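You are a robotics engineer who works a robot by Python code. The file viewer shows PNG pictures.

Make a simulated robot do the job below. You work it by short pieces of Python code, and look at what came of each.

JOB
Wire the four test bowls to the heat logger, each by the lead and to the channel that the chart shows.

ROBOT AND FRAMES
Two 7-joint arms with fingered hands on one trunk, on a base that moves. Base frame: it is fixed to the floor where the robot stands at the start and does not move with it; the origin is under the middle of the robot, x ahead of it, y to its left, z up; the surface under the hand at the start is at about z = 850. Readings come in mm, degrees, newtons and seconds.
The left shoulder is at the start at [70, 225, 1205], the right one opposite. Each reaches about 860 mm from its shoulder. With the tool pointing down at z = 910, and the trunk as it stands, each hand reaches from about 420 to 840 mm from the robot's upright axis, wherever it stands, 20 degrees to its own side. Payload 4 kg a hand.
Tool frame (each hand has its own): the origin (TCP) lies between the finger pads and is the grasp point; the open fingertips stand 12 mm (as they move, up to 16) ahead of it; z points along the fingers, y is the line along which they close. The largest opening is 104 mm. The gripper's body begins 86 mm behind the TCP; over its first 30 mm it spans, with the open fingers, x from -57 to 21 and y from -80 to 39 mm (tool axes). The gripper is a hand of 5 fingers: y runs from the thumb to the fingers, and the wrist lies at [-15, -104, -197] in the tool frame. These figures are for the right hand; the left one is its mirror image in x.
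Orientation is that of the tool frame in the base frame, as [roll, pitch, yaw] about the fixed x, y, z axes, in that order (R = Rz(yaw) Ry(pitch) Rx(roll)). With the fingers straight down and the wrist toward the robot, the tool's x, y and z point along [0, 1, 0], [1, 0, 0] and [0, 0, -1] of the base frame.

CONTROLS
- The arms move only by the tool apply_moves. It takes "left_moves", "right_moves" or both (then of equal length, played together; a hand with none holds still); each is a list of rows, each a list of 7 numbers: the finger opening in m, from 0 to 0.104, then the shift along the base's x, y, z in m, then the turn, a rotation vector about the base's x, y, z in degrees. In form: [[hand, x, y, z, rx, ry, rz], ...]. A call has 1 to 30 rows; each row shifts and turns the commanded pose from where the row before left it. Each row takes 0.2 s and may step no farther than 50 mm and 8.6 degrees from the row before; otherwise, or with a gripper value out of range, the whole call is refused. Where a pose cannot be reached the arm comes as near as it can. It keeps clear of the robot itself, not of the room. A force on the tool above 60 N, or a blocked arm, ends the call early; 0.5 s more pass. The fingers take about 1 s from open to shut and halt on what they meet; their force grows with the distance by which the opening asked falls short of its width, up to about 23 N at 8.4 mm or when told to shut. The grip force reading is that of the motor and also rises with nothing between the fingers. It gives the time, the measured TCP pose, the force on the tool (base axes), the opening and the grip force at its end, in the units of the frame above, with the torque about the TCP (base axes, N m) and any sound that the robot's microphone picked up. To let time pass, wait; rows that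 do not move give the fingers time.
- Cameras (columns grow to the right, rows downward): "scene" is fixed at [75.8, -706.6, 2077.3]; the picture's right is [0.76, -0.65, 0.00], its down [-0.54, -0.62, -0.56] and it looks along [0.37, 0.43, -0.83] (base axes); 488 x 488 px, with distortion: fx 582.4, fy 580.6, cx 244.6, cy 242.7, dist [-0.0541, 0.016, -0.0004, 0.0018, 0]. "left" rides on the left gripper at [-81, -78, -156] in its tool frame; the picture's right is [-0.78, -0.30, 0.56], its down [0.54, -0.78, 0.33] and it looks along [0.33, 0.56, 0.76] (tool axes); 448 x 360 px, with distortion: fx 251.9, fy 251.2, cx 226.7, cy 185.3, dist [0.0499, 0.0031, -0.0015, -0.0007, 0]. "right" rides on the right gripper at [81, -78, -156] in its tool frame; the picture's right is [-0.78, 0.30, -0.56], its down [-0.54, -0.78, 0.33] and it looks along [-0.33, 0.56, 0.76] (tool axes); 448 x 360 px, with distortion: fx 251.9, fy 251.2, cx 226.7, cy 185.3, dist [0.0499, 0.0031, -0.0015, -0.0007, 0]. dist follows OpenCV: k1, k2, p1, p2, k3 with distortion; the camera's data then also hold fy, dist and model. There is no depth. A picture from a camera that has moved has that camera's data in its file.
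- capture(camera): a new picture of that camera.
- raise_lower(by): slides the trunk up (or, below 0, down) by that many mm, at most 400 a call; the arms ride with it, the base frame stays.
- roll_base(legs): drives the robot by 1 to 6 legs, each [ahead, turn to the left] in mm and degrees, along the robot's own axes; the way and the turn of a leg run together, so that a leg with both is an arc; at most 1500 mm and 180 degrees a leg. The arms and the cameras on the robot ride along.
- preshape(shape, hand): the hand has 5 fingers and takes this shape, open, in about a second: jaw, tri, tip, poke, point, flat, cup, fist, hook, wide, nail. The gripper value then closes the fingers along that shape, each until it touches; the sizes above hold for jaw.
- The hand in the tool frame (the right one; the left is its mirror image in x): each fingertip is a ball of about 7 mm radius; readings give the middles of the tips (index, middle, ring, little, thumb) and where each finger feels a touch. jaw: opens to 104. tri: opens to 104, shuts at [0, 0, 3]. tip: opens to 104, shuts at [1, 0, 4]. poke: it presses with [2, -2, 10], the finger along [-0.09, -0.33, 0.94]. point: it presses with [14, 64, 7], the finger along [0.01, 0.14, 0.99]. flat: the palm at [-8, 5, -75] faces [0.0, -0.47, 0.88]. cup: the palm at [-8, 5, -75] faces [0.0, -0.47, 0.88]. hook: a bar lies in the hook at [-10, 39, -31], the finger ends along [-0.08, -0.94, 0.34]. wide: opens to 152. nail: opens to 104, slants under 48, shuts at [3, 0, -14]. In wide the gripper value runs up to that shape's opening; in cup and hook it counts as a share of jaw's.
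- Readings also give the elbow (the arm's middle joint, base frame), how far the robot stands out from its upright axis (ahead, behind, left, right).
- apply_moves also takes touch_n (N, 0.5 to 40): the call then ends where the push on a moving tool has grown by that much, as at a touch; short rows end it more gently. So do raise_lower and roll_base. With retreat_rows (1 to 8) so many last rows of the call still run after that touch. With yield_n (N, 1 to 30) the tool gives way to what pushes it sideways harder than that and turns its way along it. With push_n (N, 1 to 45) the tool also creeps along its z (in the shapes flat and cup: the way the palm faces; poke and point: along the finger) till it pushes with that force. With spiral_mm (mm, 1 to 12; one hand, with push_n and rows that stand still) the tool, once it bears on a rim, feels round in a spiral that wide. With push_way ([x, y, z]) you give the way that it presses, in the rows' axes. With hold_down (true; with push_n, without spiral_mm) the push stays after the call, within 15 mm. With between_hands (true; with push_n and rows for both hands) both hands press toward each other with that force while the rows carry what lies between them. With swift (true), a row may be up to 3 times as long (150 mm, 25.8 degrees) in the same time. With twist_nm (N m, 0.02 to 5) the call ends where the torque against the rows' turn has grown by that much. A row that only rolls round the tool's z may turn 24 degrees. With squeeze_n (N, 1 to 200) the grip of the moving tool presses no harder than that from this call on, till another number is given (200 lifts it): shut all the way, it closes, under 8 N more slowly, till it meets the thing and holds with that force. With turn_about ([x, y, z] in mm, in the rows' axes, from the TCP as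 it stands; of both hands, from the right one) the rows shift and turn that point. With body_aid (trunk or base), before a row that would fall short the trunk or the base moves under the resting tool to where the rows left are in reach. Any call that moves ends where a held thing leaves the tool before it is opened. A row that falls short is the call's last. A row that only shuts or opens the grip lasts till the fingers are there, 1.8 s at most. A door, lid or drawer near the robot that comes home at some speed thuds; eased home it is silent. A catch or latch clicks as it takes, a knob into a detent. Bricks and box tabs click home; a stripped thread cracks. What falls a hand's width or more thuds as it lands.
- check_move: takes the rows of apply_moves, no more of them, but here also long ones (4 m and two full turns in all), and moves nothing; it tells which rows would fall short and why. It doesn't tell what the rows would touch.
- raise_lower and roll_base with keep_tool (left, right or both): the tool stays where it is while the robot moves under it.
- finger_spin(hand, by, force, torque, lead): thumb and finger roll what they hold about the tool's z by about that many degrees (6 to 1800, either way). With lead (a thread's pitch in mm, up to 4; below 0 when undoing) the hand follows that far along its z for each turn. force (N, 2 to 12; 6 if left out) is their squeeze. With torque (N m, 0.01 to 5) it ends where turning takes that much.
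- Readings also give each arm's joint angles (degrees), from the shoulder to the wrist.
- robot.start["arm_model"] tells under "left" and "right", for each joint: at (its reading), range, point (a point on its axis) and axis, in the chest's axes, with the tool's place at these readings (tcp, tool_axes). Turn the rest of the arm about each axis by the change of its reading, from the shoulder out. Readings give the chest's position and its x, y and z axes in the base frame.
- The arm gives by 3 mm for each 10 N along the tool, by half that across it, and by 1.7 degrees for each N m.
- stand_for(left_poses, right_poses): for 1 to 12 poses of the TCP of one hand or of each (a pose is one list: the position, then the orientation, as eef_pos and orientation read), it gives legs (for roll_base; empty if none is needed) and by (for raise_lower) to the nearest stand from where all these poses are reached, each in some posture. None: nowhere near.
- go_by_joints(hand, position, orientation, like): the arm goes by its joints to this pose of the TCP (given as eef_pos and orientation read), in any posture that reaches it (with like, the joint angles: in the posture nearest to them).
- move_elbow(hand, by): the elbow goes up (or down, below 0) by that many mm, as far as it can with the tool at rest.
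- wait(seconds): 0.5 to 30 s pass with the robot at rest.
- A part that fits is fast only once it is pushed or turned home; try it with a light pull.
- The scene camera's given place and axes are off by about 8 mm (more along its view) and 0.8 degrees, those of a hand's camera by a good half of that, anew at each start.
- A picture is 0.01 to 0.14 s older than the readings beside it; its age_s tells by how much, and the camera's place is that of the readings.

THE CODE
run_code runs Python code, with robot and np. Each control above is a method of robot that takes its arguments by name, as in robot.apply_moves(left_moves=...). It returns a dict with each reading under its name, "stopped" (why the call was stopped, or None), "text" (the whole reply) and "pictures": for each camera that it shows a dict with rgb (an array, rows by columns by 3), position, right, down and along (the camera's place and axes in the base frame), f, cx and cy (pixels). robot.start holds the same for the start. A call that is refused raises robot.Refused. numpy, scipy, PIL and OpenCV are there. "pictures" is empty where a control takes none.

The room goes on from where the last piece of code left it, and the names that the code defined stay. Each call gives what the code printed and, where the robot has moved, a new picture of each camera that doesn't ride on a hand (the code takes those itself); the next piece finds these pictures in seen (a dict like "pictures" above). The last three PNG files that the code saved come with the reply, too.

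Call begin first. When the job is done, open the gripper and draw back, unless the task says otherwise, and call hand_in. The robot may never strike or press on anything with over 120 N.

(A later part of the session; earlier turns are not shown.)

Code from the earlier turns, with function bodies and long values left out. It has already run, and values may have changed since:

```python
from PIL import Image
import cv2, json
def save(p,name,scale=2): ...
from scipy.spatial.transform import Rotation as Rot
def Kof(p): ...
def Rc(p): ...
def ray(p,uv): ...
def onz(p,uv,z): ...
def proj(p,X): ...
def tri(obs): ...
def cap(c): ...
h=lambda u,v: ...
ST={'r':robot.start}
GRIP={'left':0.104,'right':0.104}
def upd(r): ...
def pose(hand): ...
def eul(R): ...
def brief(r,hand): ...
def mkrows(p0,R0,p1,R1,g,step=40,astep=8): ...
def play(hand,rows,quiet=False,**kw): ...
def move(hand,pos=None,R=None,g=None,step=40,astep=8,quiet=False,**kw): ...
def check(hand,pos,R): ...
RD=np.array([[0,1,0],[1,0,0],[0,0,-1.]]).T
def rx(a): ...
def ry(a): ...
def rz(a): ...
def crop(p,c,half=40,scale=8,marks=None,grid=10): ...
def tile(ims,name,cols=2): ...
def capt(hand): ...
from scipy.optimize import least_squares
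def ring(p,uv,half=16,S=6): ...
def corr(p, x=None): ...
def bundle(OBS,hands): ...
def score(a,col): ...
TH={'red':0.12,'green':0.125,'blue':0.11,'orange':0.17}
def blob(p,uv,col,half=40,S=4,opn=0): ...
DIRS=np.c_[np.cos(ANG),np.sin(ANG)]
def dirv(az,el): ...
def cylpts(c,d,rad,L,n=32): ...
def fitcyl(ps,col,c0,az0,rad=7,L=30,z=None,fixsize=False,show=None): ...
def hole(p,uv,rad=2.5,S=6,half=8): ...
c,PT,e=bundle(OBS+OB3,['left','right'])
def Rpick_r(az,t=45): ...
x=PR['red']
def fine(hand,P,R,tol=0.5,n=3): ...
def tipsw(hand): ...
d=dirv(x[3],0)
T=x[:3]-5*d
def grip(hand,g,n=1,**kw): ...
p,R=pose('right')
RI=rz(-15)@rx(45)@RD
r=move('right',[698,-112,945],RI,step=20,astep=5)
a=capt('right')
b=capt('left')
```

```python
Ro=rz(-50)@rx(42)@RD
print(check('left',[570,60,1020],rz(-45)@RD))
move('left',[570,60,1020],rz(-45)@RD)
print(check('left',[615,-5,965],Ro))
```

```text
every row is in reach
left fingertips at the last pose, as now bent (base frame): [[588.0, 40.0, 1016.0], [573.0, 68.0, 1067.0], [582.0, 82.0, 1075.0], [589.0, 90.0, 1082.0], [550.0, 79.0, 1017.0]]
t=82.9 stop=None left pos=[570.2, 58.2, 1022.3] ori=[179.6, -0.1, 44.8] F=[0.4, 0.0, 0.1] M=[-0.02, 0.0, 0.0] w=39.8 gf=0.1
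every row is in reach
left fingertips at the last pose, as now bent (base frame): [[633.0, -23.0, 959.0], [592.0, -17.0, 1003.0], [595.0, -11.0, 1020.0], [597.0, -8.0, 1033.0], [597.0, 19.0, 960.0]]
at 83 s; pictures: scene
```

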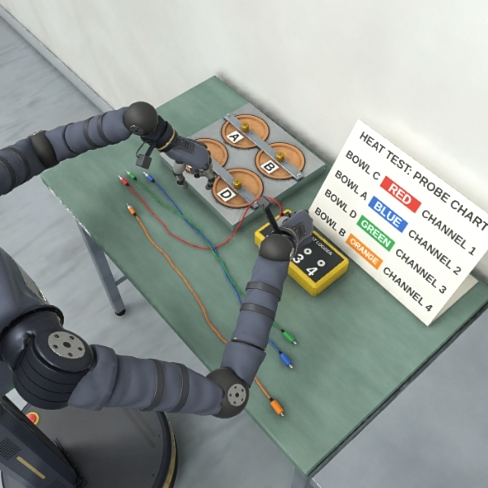

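```python
r=move('left',[610,5,965],Ro,g=0.02,step=25,astep=6)
print(r['left_joint angles'],r['left_elbow'])
upd(robot.wait(seconds=0.7))
a=capt('right');b=capt('left'); save(b,'b.png')
p,R=pose('right')
tile([crop(a,proj(corr(a),p),35,8),crop(b,proj(corr(b),p-[0,0,15]),35,8,marks=[proj(corr(b),PT['ch1'])])],'a.png')
```

```text
t=85.4 stop=None left pos=[609.6, 5.1, 963.5] ori=[-179.5, -42.0, 39.9] F=[0.2, 0.2, 0.3] M=[0.02, 0.0, 0.0] w=20.2 gf=0.1
[62.6, 16.0, -72.2, 98.9, 16.0, -80.6, 10.0] [359.1, 295.1, 1063.1]
at 86 s; pictures: scene, b.png, a.png
```

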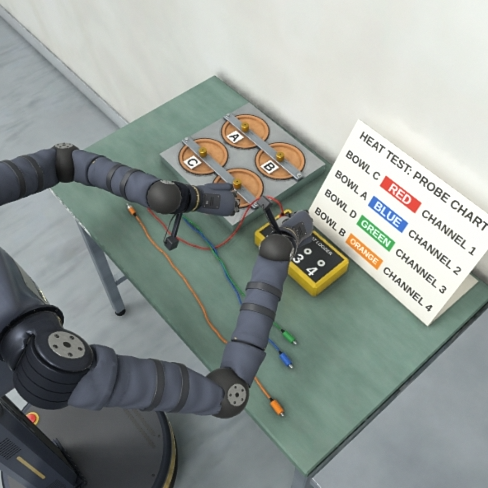

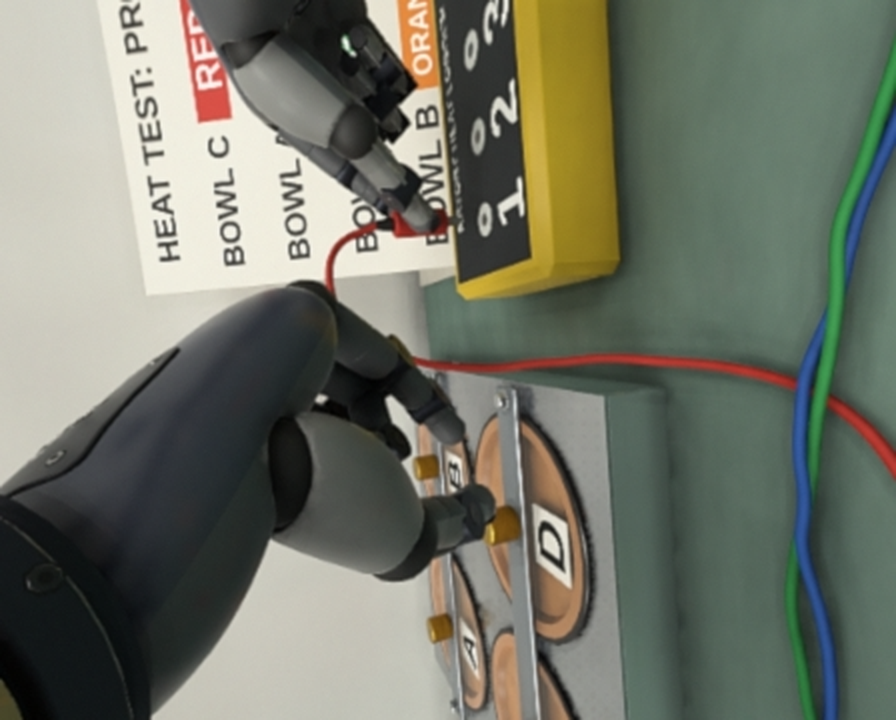

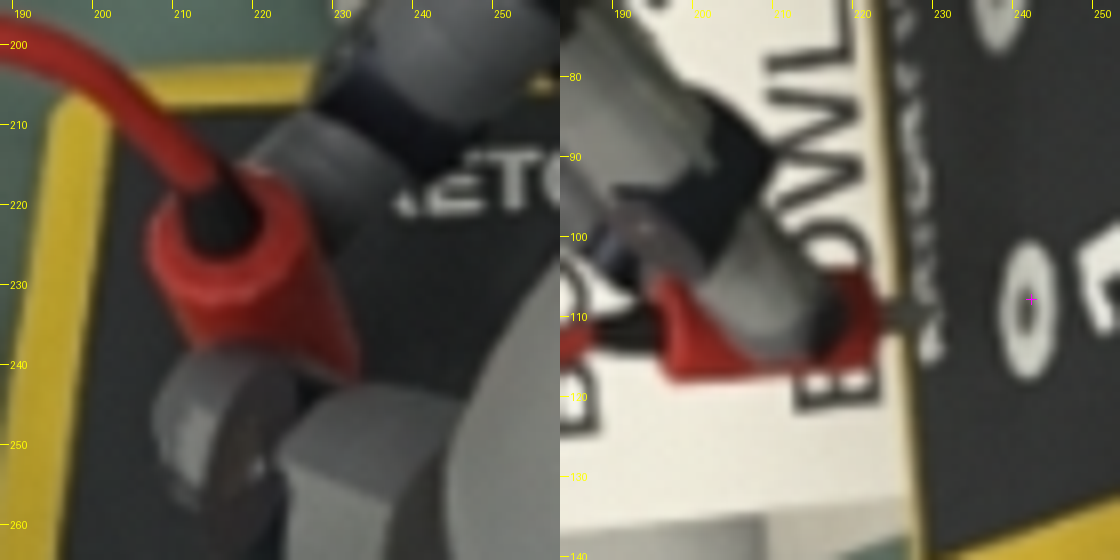

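```python
def align(q,X,uv):
    # turn the camera slightly so that X projects on uv
    o,d=ray(q,uv); e=np.array(X)-o; e/=np.linalg.norm(e)
    ax=np.cross(d,e); Rr=Rot.from_rotvec(ax).as_matrix(); q=dict(q)
    q['right'],q['down'],q['along']=(Rr@Rc(q).T).T
    return q
def fitheld(qs,col,c0,d0,rad=6.9,L=29.8,pin=9,show='a.png',extra=None,opn=0,prior=3):
    data=[]
    for q in qs:
        uv=proj(q,c0); half=22; S=4
        u0,v0=int(round(uv[0]))-half,int(round(uv[1]))-half
        a=np.array(Image.fromarray(q['rgb']).crop((u0,v0,u0+2*half,v0+2*half)).resize((2*half*S,)*2,Image.BICUBIC))
        m=score(a,col)>TH[col]*1.1
        hull=cv2.convexHull(((proj(q,cylpts(c0,d0,rad+3,L+5))-[u0,v0]+.5)*S).astype(np.int32))
        mm=np.zeros(m.shape,np.uint8); cv2.fillConvexPoly(mm,hull,1)
        # leave out the lead behind the strain relief
        seg=((proj(q,[c0-d0*(L/2+9),c0-d0*(L/2+30)])-[u0,v0]+.5)*S).astype(int)
        cv2.line(mm,tuple(map(int,seg[0])),tuple(map(int,seg[1])),0,int(6*S))
        ys,xs=np.nonzero(m&(mm>0))
        b=np.c_[u0+(xs+.5)/S-.5,v0+(ys+.5)/S-.5]
        data.append((q,(b@DIRS.T).max(0)))
    u=np.cross(d0,[0.6,0.8,0.3]);u/=np.linalg.norm(u);v=np.cross(d0,u)
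    def dd(x): 
        d=d0+u*x[3]/57.3+v*x[4]/57.3; return d/np.linalg.norm(d)
    def f(x):
        P=cylpts(x[:3],dd(x),rad,L)
        res=np.concatenate([((proj(q,P)@DIRS.T).max(0)-s) for q,s in data])
        res=np.where(res>0,0.5*np.sqrt(np.log1p((res/0.5)**2)),-1.0*np.sqrt(np.log1p((res/1.0)**2)))
        ex=[(proj(q,x[:3]+dd(x)*t)-np.array(uv))*2 for q,t,uv in (extra or [])]
        return np.concatenate([res,(x[:3]-c0)/prior*0.5,x[3:]/8*0.5]+ex)
    s=least_squares(f,[*c0,0,0]); c=s.x[:3]; d=dd(s.x)
    ims=[]
    for q,_ in data:
        ims.append(crop(q,proj(q,c+d*5),28,10,marks=np.r_[proj(q,cylpts(c,d,rad,L,12)),proj(q,[c+d*(L/2+pin),c-d*(L/2+10)])]))
    if show: tile(ims,show,2)
    return c,d
def tilt(d): return np.degrees([np.arctan2(d[0],-d[2]),np.arctan2(d[1],-d[2])])
qb=align(corr(b),PT['ch1'],ring(b,(242,109)) if ring(b,(242,109)) is not None else (242,109.3))
p,R=pose('right')
c0=p+R@np.array([-0.7,-1,6.5]); d0=R@np.array([-.707,0,.707])
cc,dd_=fitheld([corr(a),qb],'red',c0,d0)
print(cc,tilt(dd_),'tool',R.T@(cc-p),np.round(R.T@dd_,3).tolist(),'tip',cc+dd_*24,PT['ch1'])
```

```text
[ 700.1 -107.4  940.4] [-1.3 -6.9] tool [1.  1.  5.7] [-0.79, 0.006, 0.613] tip [ 699.5 -110.2  916.6] [ 698.6 -109.7  900. ]
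at 86 s; pictures: a.png
```

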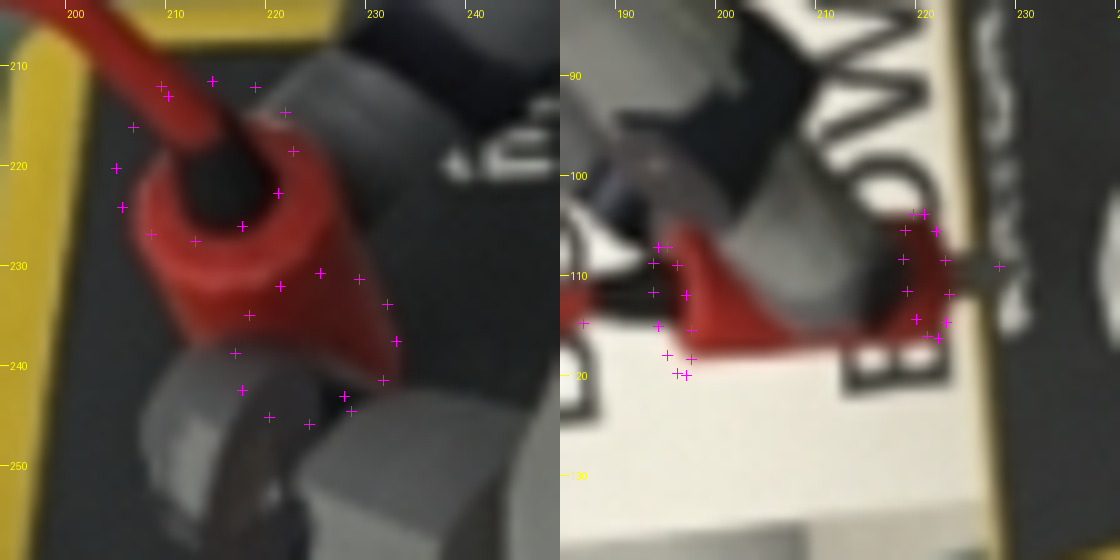

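```python
def sdist(poly,pts):
    H=cv2.convexHull(poly.astype(np.float32),returnPoints=False)[:,0]; P=poly[H]
    E=np.roll(P,-1,0)-P; N=np.c_[E[:,1],-E[:,0]]; ln=np.linalg.norm(N,axis=1); k=ln>1e-6; N=N[k]/ln[k,None]; P=P[k]
    if ((P.mean(0)-P)*N).sum(1).mean()>0: N=-N
    return (pts@N.T-(P*N).sum(1)).max(1)
def contour(q,uv,col,half=24,S=4,th=None):
    u0,v0=int(round(uv[0]))-half,int(round(uv[1]))-half
    a=np.array(Image.fromarray(q['rgb']).crop((u0,v0,u0+2*half,v0+2*half)).resize((2*half*S,)*2,Image.BICUBIC))
    m=score(a,col)>(th or TH[col]*1.2)
    cs,_=cv2.findContours(m.astype(np.uint8),cv2.RETR_EXTERNAL,cv2.CHAIN_APPROX_NONE)
    P=np.concatenate([c[::2,0] for c in cs if len(c)>12]).astype(float)
    P=P[(P.min(1)>0)&(P.max(1)<2*half*S-1)]
    return (P+.5)/S-.5+[u0,v0]
def fitheld(qs,col,c0,d0,rad=6.8,L=29.7,pin=9,show='a.png',extra=None,prior=3,collar=0):
    data=[(q,contour(q,proj(q,c0),col)) for q in qs]
    u=np.cross(d0,[0.6,0.8,0.3]);u/=np.linalg.norm(u);v=np.cross(d0,u)
    def dd(x): 
        d=d0+u*x[3]/57.3+v*x[4]/57.3; return d/np.linalg.norm(d)
    def f(x,sc):
        P=cylpts(x[:3],dd(x),rad,L,20)
        res=np.concatenate([sdist(proj(q,P),b) for q,b in data])
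        res=0.6*np.sign(res)*np.sqrt(res**2/(res**2+sc**2))*np.where(res>0,1.3,1)
        ex=[(proj(q,x[:3]+dd(x)*t)-np.array(uv))*2 for q,t,uv in (extra or [])]
        return np.concatenate([res,(x[:3]-c0)/prior*0.5,x[3:]/8*0.5]+ex)
    best=None; rng=np.random.default_rng(0)
    for k in range(6):
        x=np.r_[c0,0,0]+(rng.normal(size=5)*[1.5,1.5,1.5,4,4] if k else 0)
        for sc in (1.5,0.6): s=least_squares(f,x,args=(sc,),max_nfev=30); x=s.x
        if best is None or s.cost<best.cost: best=s
    c=best.x[:3]; d=dd(best.x)
    ims=[crop(q,proj(q,c+d*5),28,10,marks=np.r_[proj(q,cylpts(c,d,rad,L,12)),proj(q,[c+d*(L/2+pin),c-d*(L/2+10)])]) for q,_ in data]
    if show: tile(ims,show,2)
    return c,d
import time; t0=time.time()
cc,dd_=fitheld([corr(a),qb],'red',c0,d0)
print(time.time()-t0)
print(cc,tilt(dd_),'tool',R.T@(cc-p),np.round(R.T@dd_,3).tolist(),'tip',cc+dd_*24,PT['ch1'])
```

```text
2.791597604751587
[ 697.9 -108.   939.8] [ 4.2 -4.4] tool [-0.3 -1.   5.4] [-0.745, 0.088, 0.661] tip [ 699.6 -109.8  916. ] [ 698.6 -109.7  900. ]
at 86 s; pictures: a.png
```

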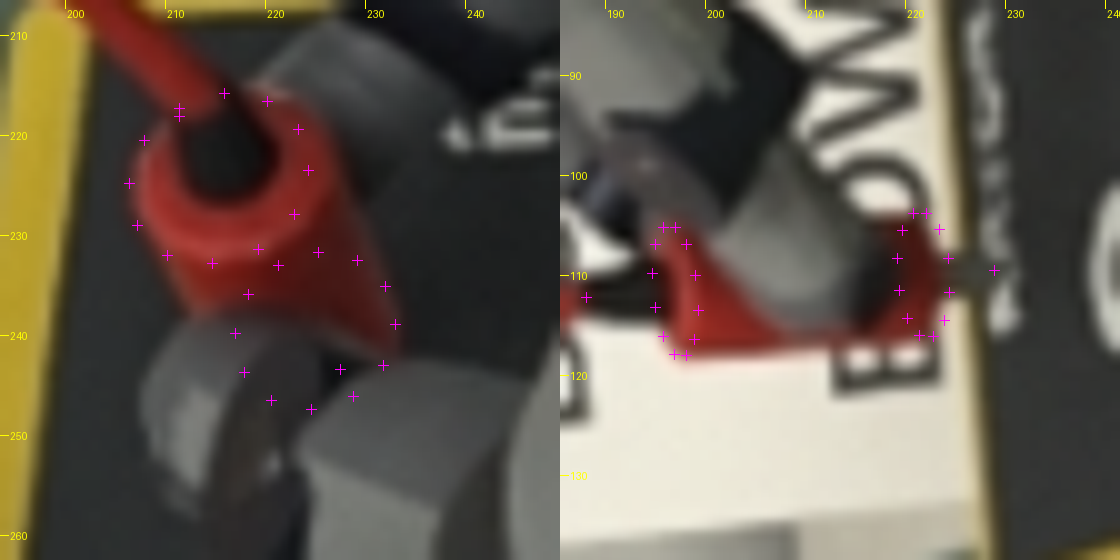

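```python
def upright(hand,ct,dt,target,R=None,tipl=24):
    # tool pose that puts the pin's tip on target with the pin straight down
    if R is None: R=pose(hand)[1]
    d=R@dt; ax=np.cross(d,[0,0,-1.]); s=np.linalg.norm(ax)
    Rn=(Rot.from_rotvec(ax/s*np.arcsin(s)).as_matrix() if s>1e-6 else np.eye(3))@R
    return np.array(target)-Rn@(ct+dt*tipl),Rn
ct=R.T@(cc-p); dt=np.array([-0.745,0.06,0.661]); dt/=np.linalg.norm(dt)
P,Rn=upright('right',ct,dt,PT['ch1']+[0,0,5])
print(P,eul(Rn))
move('right',P,Rn,step=5,astep=2)
fine('right',P,Rn)
a=capt('right');b=capt('left')
p,R=pose('right')
qb=align(corr(b),PT['ch1'],(242,109.3))
cc,dd_=fitheld([corr(a),qb],'red',p+R@ct,R@dt)
print(cc,tilt(dd_),'tool',R.T@(cc-p),np.round(R.T@dd_,3).tolist(),'tip',cc+dd_*24,PT['ch1'])
save(b,'b.png')
```

```text
[ 698.8 -113.7  932.7] [-174.8  -48.3   71.7]
t=87.1 stop=None right pos=[699.7, -115.0, 932.9] ori=[-174.8, -47.9, 71.1] F=[0.0, 0.1, 0.2] M=[-0.01, -0.03, 0.0] w=9.4 gf=8.8
fine right [ 699.4 -115.2  934.7] err [ 0.6 -1.5  2. ] [-174.5  -48.5   71.6]
[ 700.3 -109.8  930.4] [3.1 0.6] tool [ 0.4 -0.2  6.9] [-0.73, 0.114, 0.674] tip [ 701.6 -109.6  906.4] [ 698.6 -109.7  900. ]
at 91 s; pictures: scene, a.png, b.png
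```

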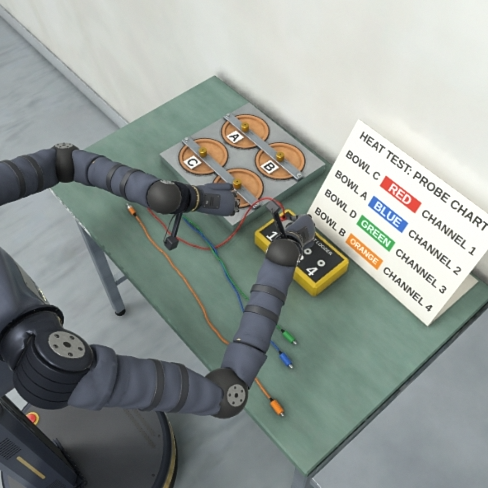

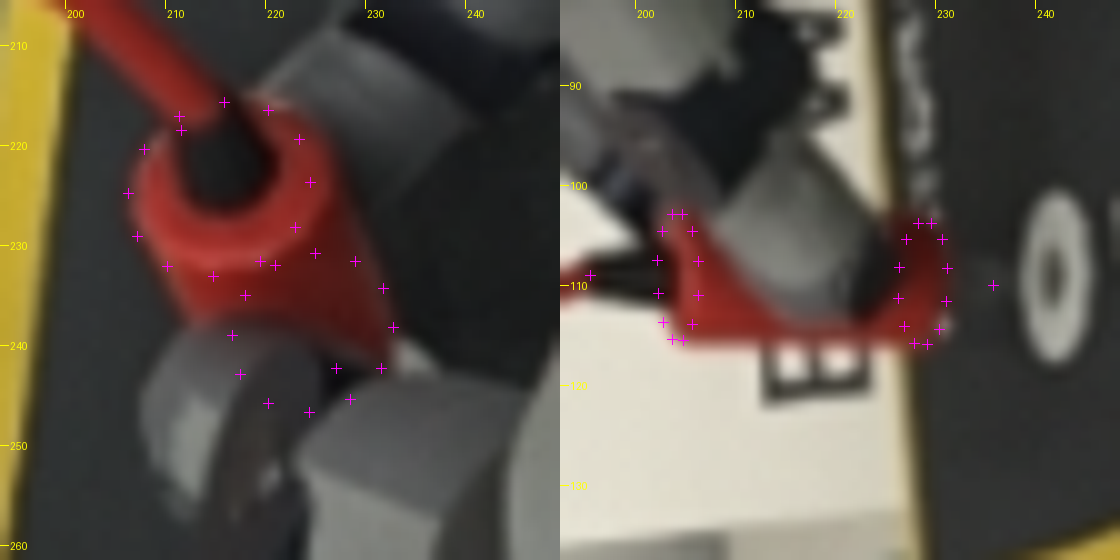

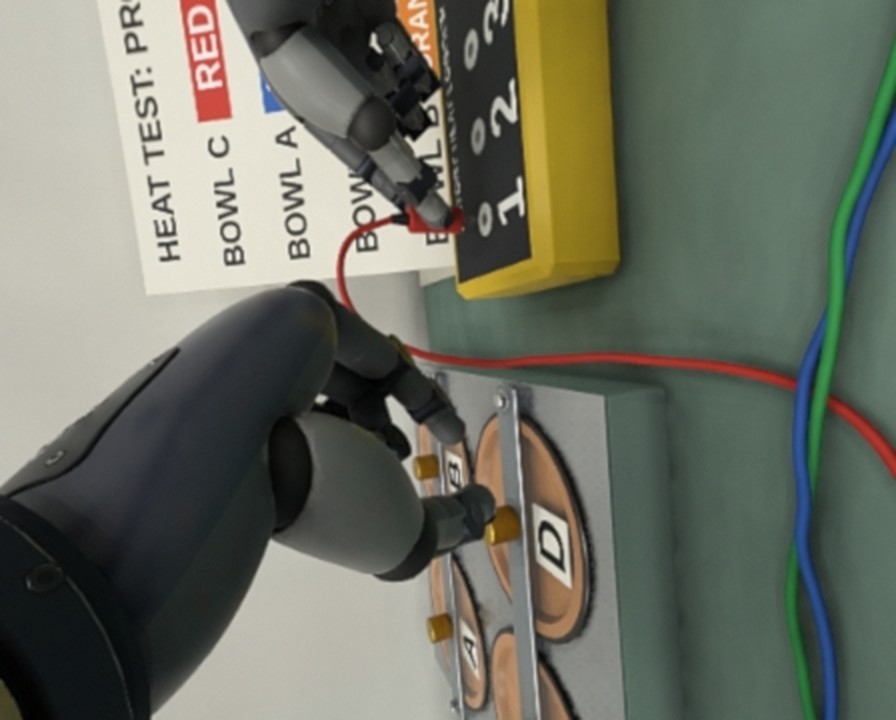

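```python
def redc(b,col='red',uv=(217,110),half=18):
    a=b['rgb'][uv[1]-half:uv[1]+half,uv[0]-half:uv[0]+half]
    w=np.clip(score(a,col)-0.08,0,0.15); yy,xx=np.mgrid[:2*half,:2*half]
    return np.array([(w*xx).sum(),(w*yy).sum()])/w.sum()+[uv[0]-half,uv[1]-half]
cum=np.zeros(3)
for dv in [(0,0,0),(0,0,1),(0,0,1),(0,1,0),(0,1,0),(0,-1,0),(0,-1,0),(0,0,-1),(0,0,-1),(0,0,0)]:
    r=play('right',[[0,*(np.array(dv)/1000),0,0,0]],quiet=True); cum+=dv
    upd(robot.wait(seconds=0.5))
    b=capt('left')
    print(cum,r['right_eef_pos'],ST['r']['right_eef_pos'],ST['r']['right_orientation'],np.round(redc(b),2).tolist(),ST['r']['left_eef_pos'])
```

```text
[0. 0. 0.] [699.3, -115.1, 934.9] [699.3, -115.1, 934.9] [-174.8, -48.5, 71.9] [216.44, 110.81] [609.8, 5.3, 963.3]
[0. 0. 1.] [700.5, -114.7, 935.0] [700.5, -114.8, 935.2] [-174.8, -48.5, 71.9] [215.48, 110.75] [609.8, 5.3, 963.4]
[0. 0. 2.] [699.9, -114.3, 935.6] [700.0, -114.3, 935.7] [-174.8, -48.5, 71.9] [214.44, 110.74] [609.8, 5.3, 963.4]
[0. 1. 2.] [698.4, -113.3, 937.0] [698.6, -113.2, 937.2] [-174.8, -48.5, 71.9] [214.49, 112.42] [609.8, 5.3, 963.3]
[0. 2. 2.] [699.7, -112.2, 936.0] [699.6, -112.1, 935.9] [-174.8, -48.5, 71.9] [215.16, 112.96] [609.8, 5.3, 963.4]
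[0. 1. 2.] [699.6, -112.1, 935.9] [699.6, -112.1, 935.9] [-174.8, -48.5, 71.9] [215.2, 112.93] [609.8, 5.3, 963.4]
[0. 0. 2.] [699.9, -114.6, 935.2] [699.8, -114.3, 934.9] [-174.5, -48.5, 71.6] [214.35, 111.13] [609.8, 5.3, 963.3]
[0. 0. 1.] [699.8, -114.3, 935.0] [699.8, -114.2, 934.9] [-174.6, -48.6, 71.8] [214.46, 111.17] [609.8, 5.3, 963.4]
[0. 0. 0.] [699.5, -114.7, 935.0] [699.7, -114.7, 934.5] [-174.6, -48.6, 71.8] [216.19, 111.07] [609.8, 5.3, 963.3]
[0. 0. 0.] [699.7, -114.7, 934.6] [699.7, -114.7, 934.6] [-174.6, -48.6, 71.8] [216.48, 111.26] [609.8, 5.3, 963.4]
at 102 s; pictures: scene
```

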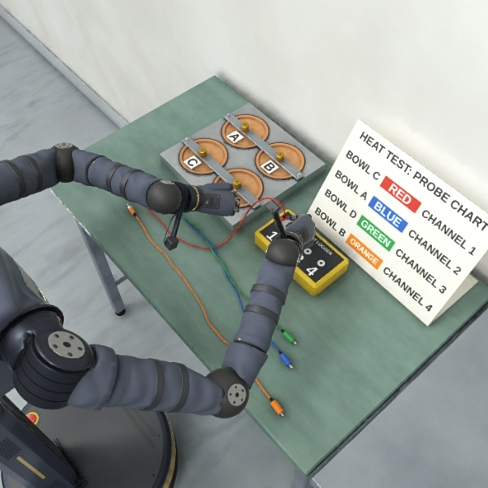

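```python
ct=np.array([0,-0.6,6.1]); dt=np.array([-0.737,0.09,0.668]); dt/=np.linalg.norm(dt)
def tipw(hand,tipl=24):
    p,R=pose(hand); return p+R@(ct+dt*tipl)
print(tipw('right'),tilt(pose('right')[1]@dt))
def rel(hand,dv,n=1,rv=(0,0,0),g=None,**kw):
    g=GRIP[hand] if g is None else g
    return play(hand,[[g,*(np.array(dv,float)/1000/n),*(np.array(rv,float)/n)]]*n,**kw)
e_=PT['ch1']-tipw('right')
rel('right',[e_[0],e_[1],-3],2)
print(tipw('right'))
r=rel('right',[0,0,-14],14,touch_n=3)
print(tipw('right'),r['text'].split('\n')[-1], r.get('sound'))
b=capt('left');a=capt('right'); tile([crop(a,(220,232),28,10),crop(b,(228,110),28,10)],'a.png')
```

```text
[ 700.7 -109.8  906.6] [1.8 0.5]
t=102.8 stop=None right pos=[697.9, -114.7, 931.4] ori=[-174.6, -48.5, 71.7] F=[0.4, 0.1, 1.0] M=[-0.02, -0.01, 0.01] w=9.9 gf=9.1
[ 698.9 -109.9  903.4]
t=105.2 stop=stopped in row 8 (right hand): the force on the tool changed by as much as was asked; the commanded pose now lies on the row's line, as far along as the tool got right pos=[697.4, -114.1, 926.9] ori=[-174.6, -48.5, 71.8] F=[-0.1, 0.4, 1.3] M=[0.04, -0.03, -0.03] w=9.3 gf=15.3
[ 698.4 -109.3  898.9] stopped in row 8 (right hand): the force on the tool changed by as much as was asked; the commanded pose now lies on the row's line, as far along as the tool got None
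at 105 s; pictures: scene, a.png
```

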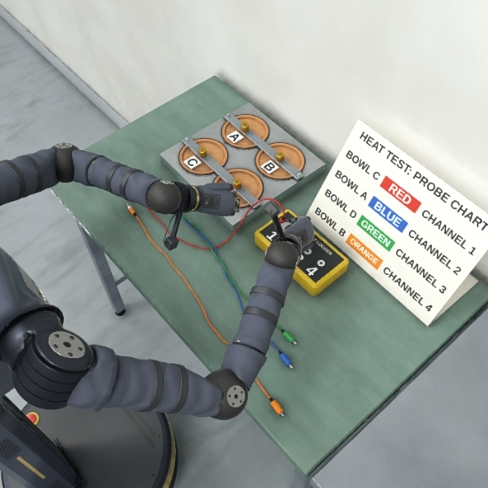

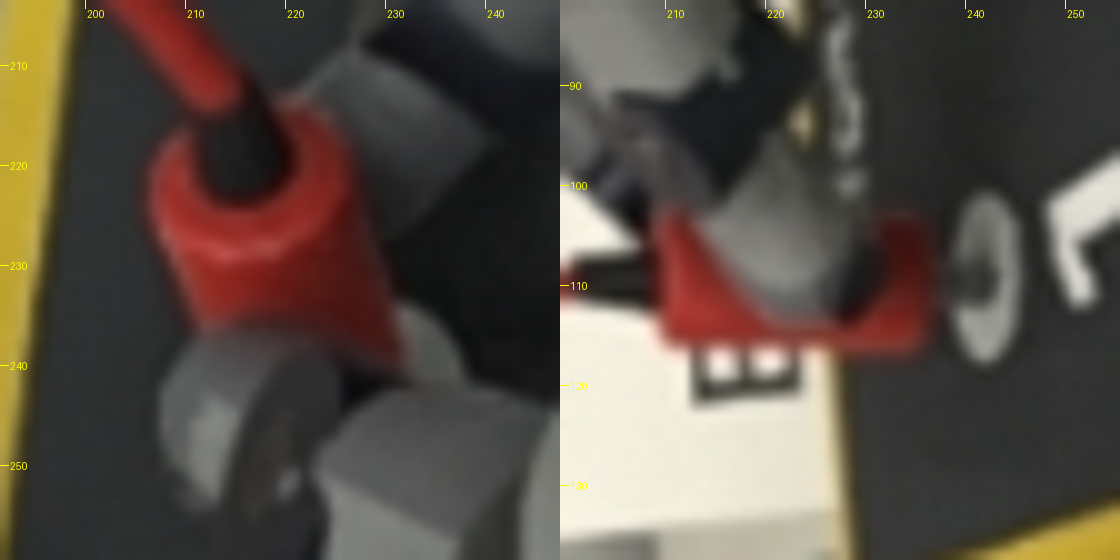

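```python
p,R=pose('right')
qb=align(corr(b),PT['ch1'],(241.9,109.2)); qa=corr(a)
cc,dd_=fitheld([qa,qb],'red',p+R@ct,R@dt,show='b.png')
print(cc,tilt(dd_),'tool',R.T@(cc-p),np.round(R.T@dd_,3).tolist(),'tip',cc+dd_*24,PT['ch1'])
def circ(c,r,n=24): 
    t=np.linspace(0,2*np.pi,n,endpoint=False); return np.array(c)+np.c_[r*np.cos(t),r*np.sin(t),0*t]
def gam(q,g=0.55):
    q=dict(q); q['rgb']=(255*(q['rgb']/255.)**g).astype(np.uint8); return q
tile([crop(gam(qa),(228,238),16,16,marks=proj(qa,circ(PT['ch1'],8.8))),crop(gam(qb),(238,110),16,16,marks=proj(qb,circ(PT['ch1'],8.8,8)))],'a.png')
print(ST['r']['right_fingertips'],ST['r'].get('right_touch'))
```

```text
[ 697.9 -108.7  924.5] [-4.1  1.6] tool [ 1.7 -0.7  5.6] [-0.744, -0.013, 0.668] tip [ 696.1 -108.   900.6] [ 698.6 -109.7  900. ]
[[0.6, 10.7, 4.0], [-8.1, -1.4, -58.4], [-24.7, -4.3, -65.1], [-36.8, -5.2, -71.1], [0.5, -11.3, 2.3]] [[2.2, 7.1, 4.8], None, None, None, [1.9, -7.0, 3.8]]
at 105 s; pictures: b.png, a.png
```

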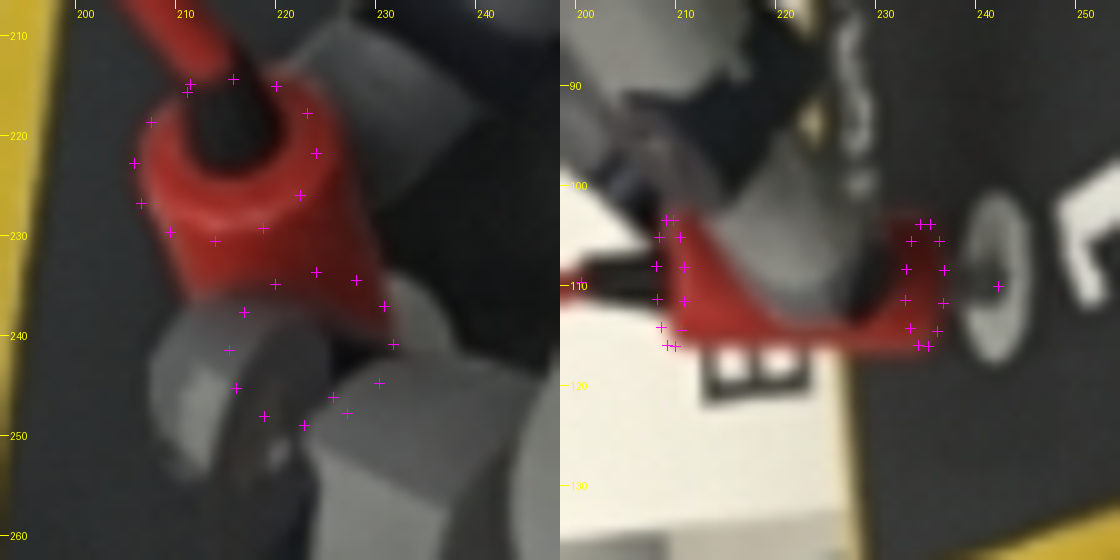

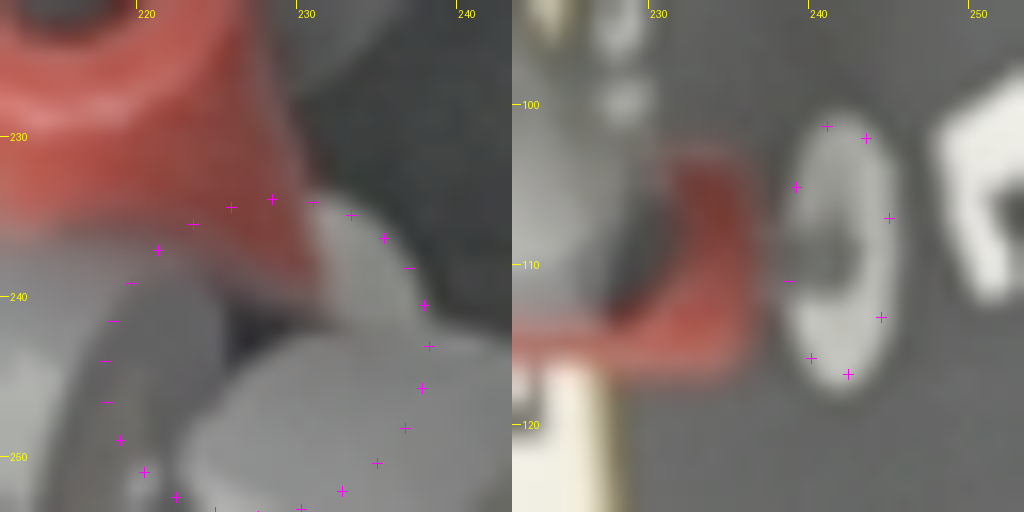

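```python
def look(uvb,name='a.png',hand='right',uva=(220,232)):
    o='left' if hand=='right' else 'right'
    a=capt(hand);b=capt(o); tile([crop(gam(a,.7),uva,28,10),crop(gam(b,.7),uvb,28,10)],name); return a,b
for i in range(4):
    r=rel('right',[0,0,-1.2],1,quiet=True); r=upd(robot.wait(seconds=0.5)); brief(r,'right')
    if r['right_ft_force'][2]>7: break
print(r['text'].split('\n')[-1])
a,b=look((228,110))
```

```text
t=106.4 stop=None right pos=[697.9, -115.8, 924.9] ori=[-174.7, -48.6, 71.8] F=[1.1, -0.7, 2.8] M=[0.03, 0.0, 0.01] w=8.7 gf=20.4
t=107.2 stop=None right pos=[697.6, -115.8, 924.8] ori=[-174.9, -48.6, 72.0] F=[1.8, -0.7, 3.3] M=[0.0, -0.03, 0.0] w=8.1 gf=19.7
t=108.0 stop=None right pos=[697.6, -116.0, 924.6] ori=[-174.8, -48.7, 72.0] F=[1.2, -0.6, 3.7] M=[0.02, -0.04, 0.01] w=8.1 gf=19.6
t=109.0 stop=None right pos=[698.3, -115.2, 924.3] ori=[-175.0, -48.8, 71.8] F=[3.0, -0.9, 4.2] M=[0.03, -0.05, -0.02] w=8.0 gf=20.0
chest axes: [[1.0, 0.0, 0.0], [0.0, 1.0, 0.0001], [0.0, -0.0001, 1.0]]
at 109 s; pictures: scene, a.png
```

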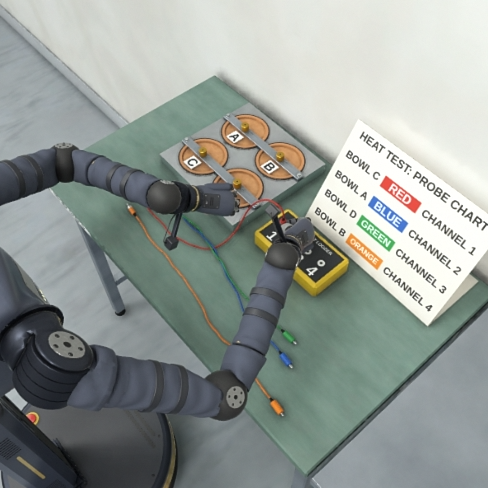

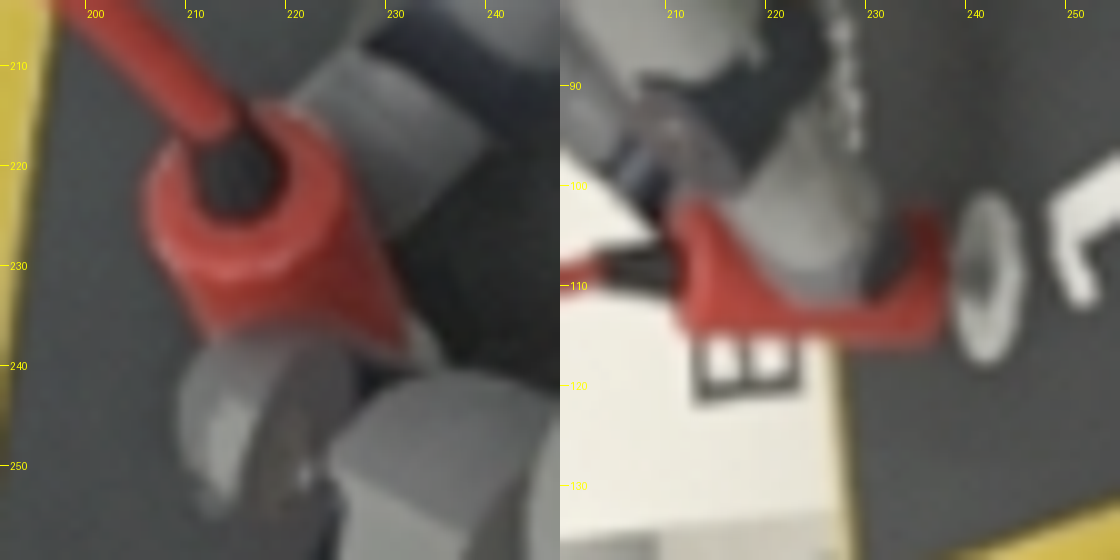

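```python
p,R=pose('right')
qb=align(corr(b),PT['ch1'],(241.9,109.2)); qa=corr(a)
cc,dd_=fitheld([qa,qb],'red',p+R@ct,R@dt,show='b.png')
print(cc,tilt(dd_),'tool',R.T@(cc-p),np.round(R.T@dd_,3).tolist(),'tip',cc+dd_*24,PT['ch1'])
print(ST['r']['right_fingertips'],ST['r'].get('right_touch'))
print(tipsw('right'))
```

```text
[ 700.4 -110.1  921.2] [8.3 1.4] tool [1.3 1.  6.2] [-0.7, 0.19, 0.689] tip [ 703.9 -109.5  897.4] [ 698.6 -109.7  900. ]
[[0.6, 10.7, 4.0], [-8.1, -1.4, -58.4], [-26.3, -3.6, -66.7], [-36.8, -5.2, -71.1], [0.1, -11.3, 1.7]] [[0.6, 6.9, 4.8], None, None, None, [1.1, -6.9, 3.2]]
[[ 709.4 -114.5  921.5]
 [ 686.4 -163.1  956.6]
 [ 679.3 -180.1  948.5]
 [ 674.9 -189.5  943.6]
 [ 687.7 -111.1  923.9]]
at 109 s; pictures: b.png
```

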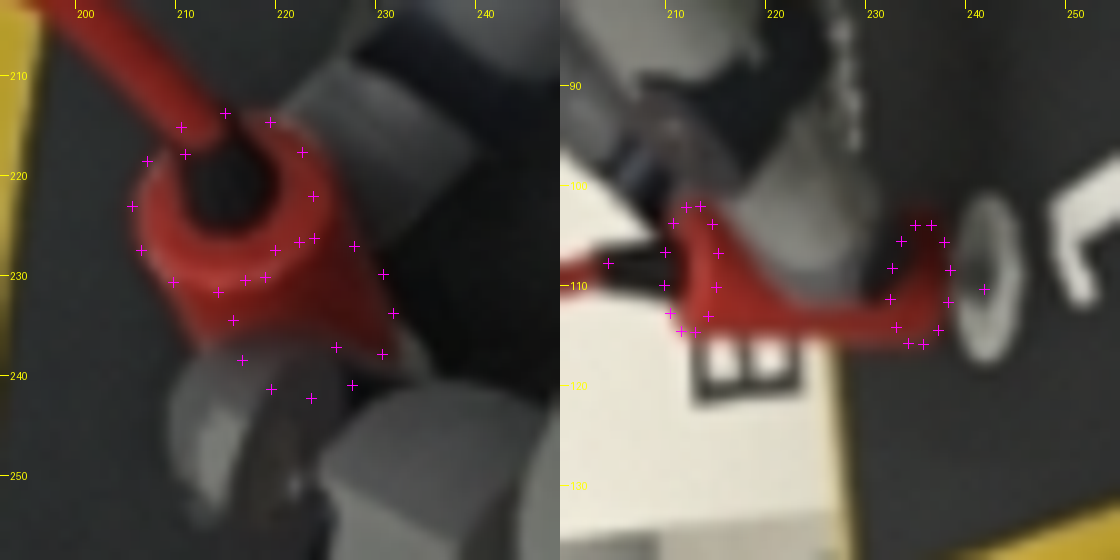

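```python
X,e_=tri([(qa,(214.8,221.8)),(qb,(211.5,108.3))]); print(X,e_, tilt(PT['ch1']-X))
for t in (0,10): print(proj(qa,np.r_[PT['ch1'][:2],X[2]+t]),proj(qb,np.r_[PT['ch1'][:2],X[2]+t]))
tile([crop(gam(qa),(220,228),20,14,marks=np.r_[proj(qa,circ(PT['ch1'],9.2)),proj(qa,circ(np.r_[PT['ch1'][:2],X[2]],6.9))])],'a.png')
```

```text
[ 698.4 -110.7  937. ] [array([-0.1, -0.1]), array([ 0. , -0.1])] [0.3 1.6]
[213.3 221.6] [211.6 109.2]
[209.4 215. ] [202.9 109.2]
at 109 s; pictures: a.png
```

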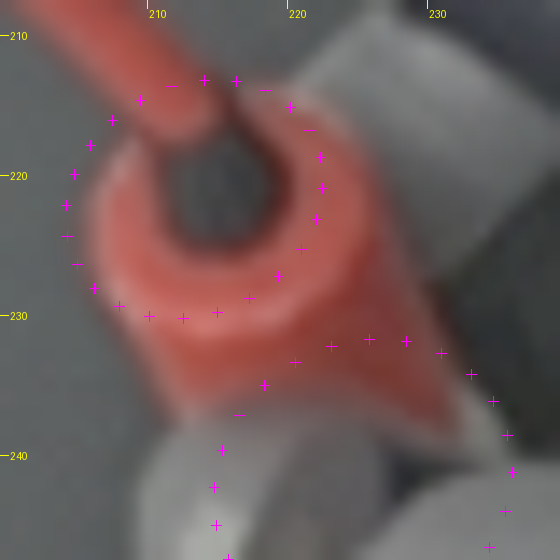

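```python
def still(hand,t=0.6):
    r=upd(robot.wait(seconds=t)); brief(r,hand); return np.array(r[hand+'_ft_force'])
for dv in [(1.2,0.4,0),(1,0.4,-0.5)]:
    r=rel('right',dv,1,quiet=True); F=still('right')
a,b=look((228,110))
```

```text
t=110.3 stop=None right pos=[699.4, -114.9, 924.5] ori=[-174.9, -48.6, 71.8] F=[1.3, -1.3, 5.3] M=[0.0, -0.02, 0.01] w=8.0 gf=20.0
t=111.1 stop=None right pos=[699.4, -114.8, 924.5] ori=[-174.9, -48.6, 71.8] F=[0.4, -0.7, 4.5] M=[0.02, -0.02, 0.0] w=8.0 gf=20.3
at 111 s; pictures: scene, a.png
```

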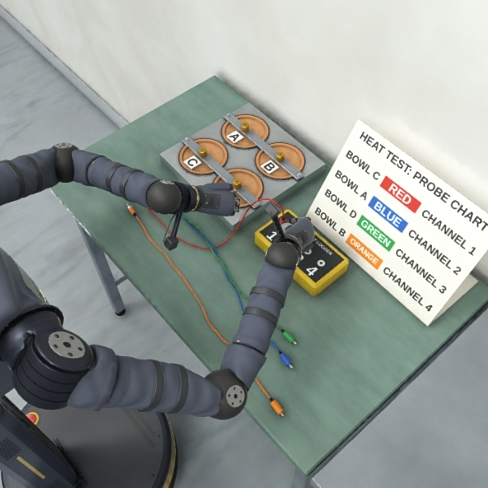

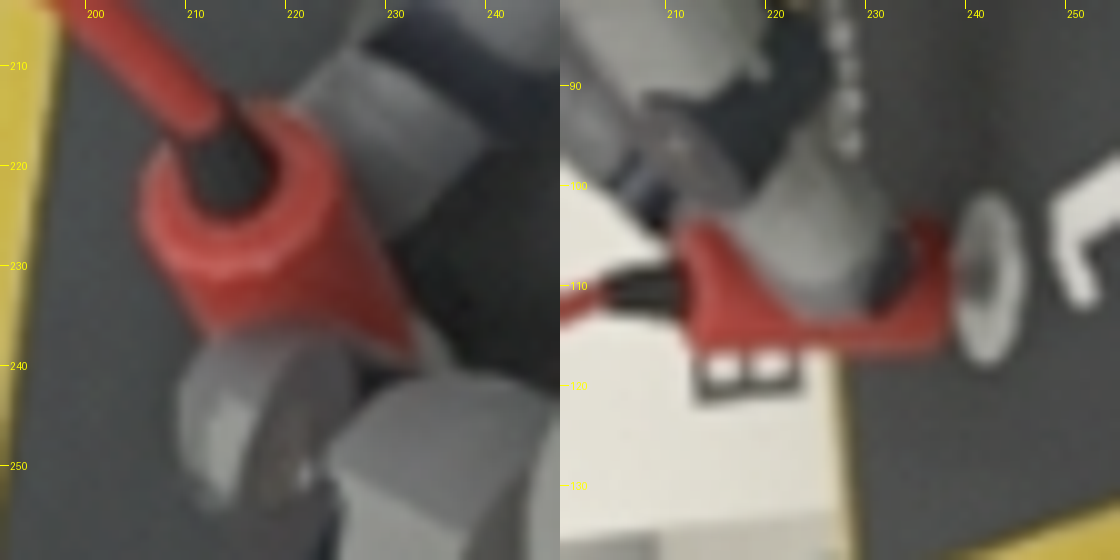

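```python
def sounds(r): return [l for l in r['text'].split('\n') if any(w in l.lower() for w in ('sound','click','heard','thud','crack'))]
for i in range(5):
    r=rel('right',[0,-0.1,-1.2],1,quiet=True); s=sounds(r); F=still('right',0.5); print(s,sounds(ST['r']))
    if F[2]>11: break
a,b=look((228,110))
```

```text
t=112.0 stop=None right pos=[699.7, -114.3, 923.9] ori=[-174.9, -48.6, 71.8] F=[1.1, -1.2, 4.9] M=[0.02, 0.0, -0.01] w=8.0 gf=20.1
[] []
t=113.0 stop=None right pos=[699.4, -113.5, 923.4] ori=[-174.8, -48.8, 71.7] F=[0.9, -1.2, 5.7] M=[-0.01, -0.03, -0.04] w=8.5 gf=20.7
[] []
t=113.9 stop=None right pos=[699.6, -114.5, 922.4] ori=[-174.9, -48.8, 71.9] F=[1.1, -1.5, 7.0] M=[-0.02, -0.01, -0.02] w=9.2 gf=20.0
[] []
t=114.8 stop=None right pos=[699.6, -113.6, 921.3] ori=[-175.1, -48.8, 72.0] F=[1.5, -1.5, 8.3] M=[-0.01, -0.03, -0.03] w=9.2 gf=20.1
[] []
t=116.0 stop=None right pos=[699.1, -114.8, 920.9] ori=[-174.9, -48.8, 71.9] F=[0.9, -0.5, 7.8] M=[0.04, 0.03, -0.03] w=9.6 gf=19.7
[] []
at 116 s; pictures: scene, a.png
```

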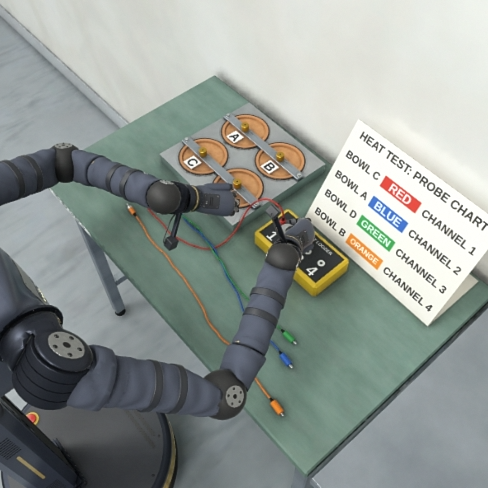

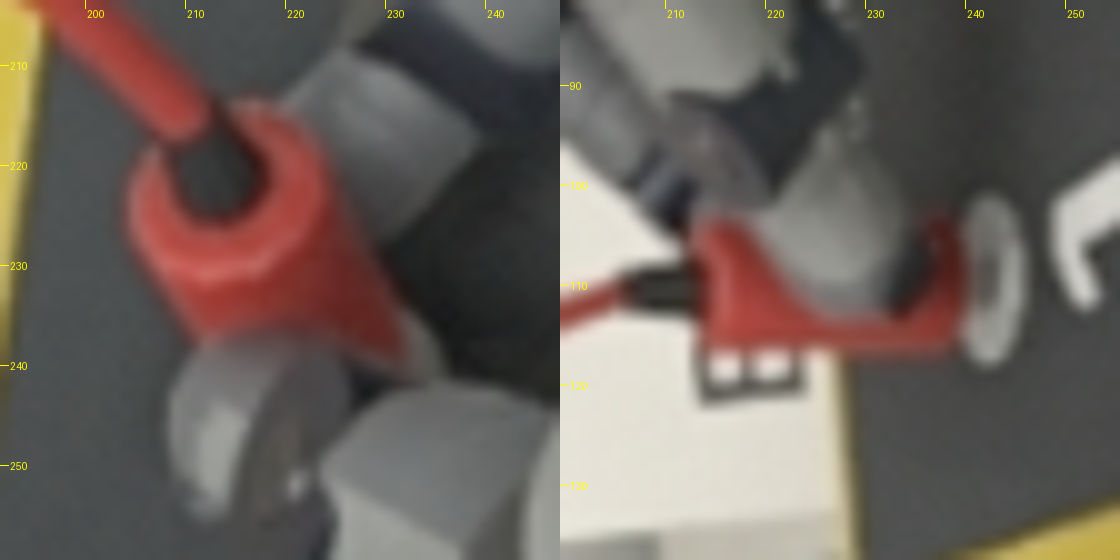

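```python
for i in range(6):
    r=rel('right',[0,-0.2,-1.3],1,quiet=True); s=sounds(r); F=still('right',0.5); print(s,sounds(ST['r']))
    if F[2]>13 or s: break
a,b=look((228,110))
```

```text
t=116.8 stop=None right pos=[699.2, -114.5, 920.5] ori=[-175.2, -48.9, 72.0] F=[0.6, -1.9, 10.2] M=[0.06, 0.01, 0.01] w=9.7 gf=19.7
[] []
t=118.0 stop=None right pos=[698.6, -114.6, 917.6] ori=[-175.0, -48.8, 71.9] F=[0.3, -0.9, 7.6] M=[0.02, -0.04, 0.04] w=9.7 gf=19.6
['heard: snap'] []
at 118 s; pictures: scene, a.png
```

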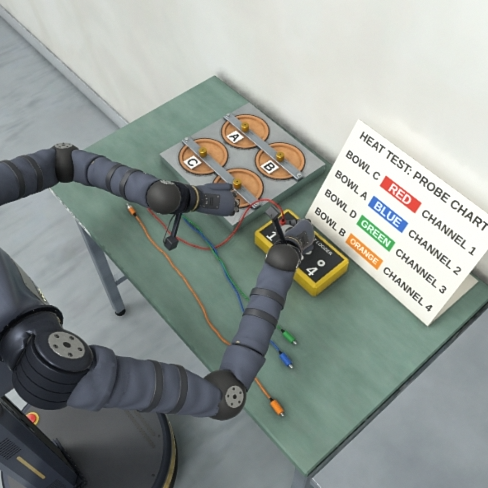

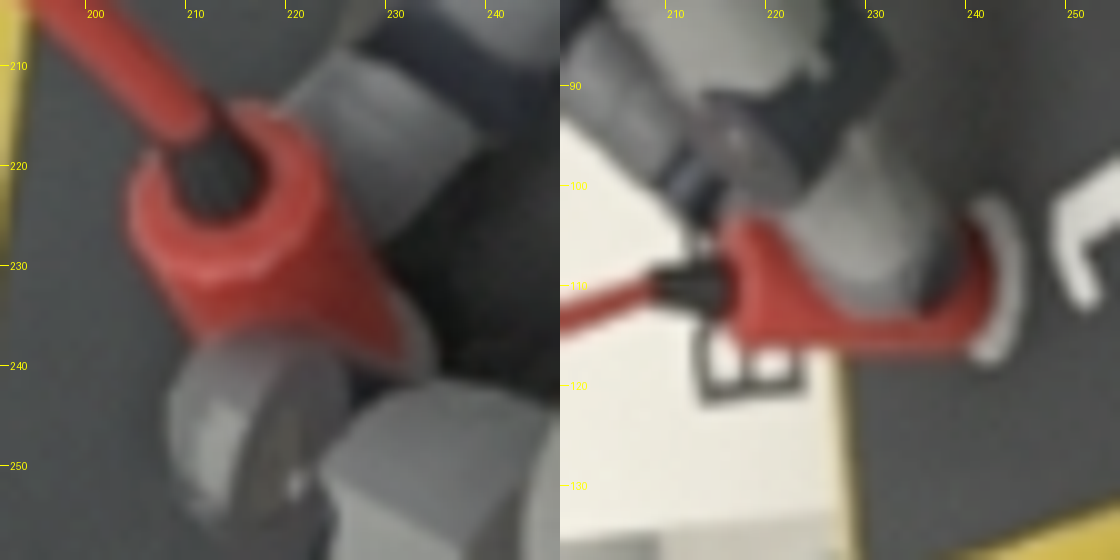

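```python
for i in range(3):
    r=rel('right',[0,0,-1.3],1,quiet=True); s=sounds(r); F=still('right',0.5); print(s)
    if F[2]>11.5: break
b1=capt('left')
for i in range(14):
    r=rel('right',[0,0,1.5],1,quiet=True); s=sounds(r); F=still('right',0.5); print(s)
    if F[2]<-1.8: break
b2=capt('left'); tile([crop(gam(b1,.7),(228,110),28,10),crop(gam(b2,.7),(228,110),28,10)],'a.png')
```

```text
t=119.0 stop=None right pos=[698.2, -114.7, 917.9] ori=[-175.0, -48.7, 72.0] F=[-1.1, -1.5, 8.6] M=[0.01, 0.0, -0.01] w=9.4 gf=20.0
[]
t=119.8 stop=None right pos=[698.0, -114.6, 917.7] ori=[-175.2, -48.8, 72.0] F=[-0.3, -1.8, 10.3] M=[0.02, -0.01, 0.03] w=9.5 gf=20.6
[]
t=120.7 stop=None right pos=[697.9, -114.6, 917.5] ori=[-175.2, -49.1, 72.0] F=[-0.6, -1.6, 12.3] M=[0.05, -0.02, 0.01] w=9.6 gf=20.2
[]
t=121.6 stop=None right pos=[699.0, -115.3, 916.3] ori=[-175.1, -49.1, 72.1] F=[-1.7, -2.8, 10.1] M=[0.03, -0.06, 0.03] w=9.6 gf=20.1
[]
t=122.6 stop=None right pos=[698.9, -115.2, 916.6] ori=[-175.0, -48.8, 71.9] F=[0.1, -1.7, 8.0] M=[0.03, 0.01, 0.02] w=9.7 gf=19.8
[]
t=123.4 stop=None right pos=[698.8, -115.1, 916.8] ori=[-175.0, -48.8, 72.0] F=[0.1, -1.5, 6.8] M=[0.02, 0.01, -0.01] w=9.7 gf=20.1
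[]
t=124.3 stop=None right pos=[699.5, -115.9, 916.2] ori=[-174.7, -48.6, 71.9] F=[-1.4, -1.3, 3.3] M=[0.03, -0.02, 0.02] w=9.7 gf=19.8
[]
t=125.1 stop=None right pos=[699.5, -115.9, 916.3] ori=[-174.6, -48.5, 71.7] F=[-1.1, -0.5, 4.1] M=[-0.01, -0.01, -0.01] w=9.6 gf=20.1
[]
t=125.9 stop=None right pos=[699.6, -115.8, 916.6] ori=[-174.6, -48.6, 71.7] F=[-1.6, -0.7, 1.1] M=[-0.01, -0.03, 0.02] w=9.6 gf=20.2
[]
t=127.2 stop=None right pos=[699.6, -115.0, 918.6] ori=[-174.4, -48.5, 71.6] F=[-2.2, -3.3, -2.9] M=[-0.02, 0.03, -0.04] w=9.2 gf=18.9
[]
at 128 s; pictures: scene, a.png
```

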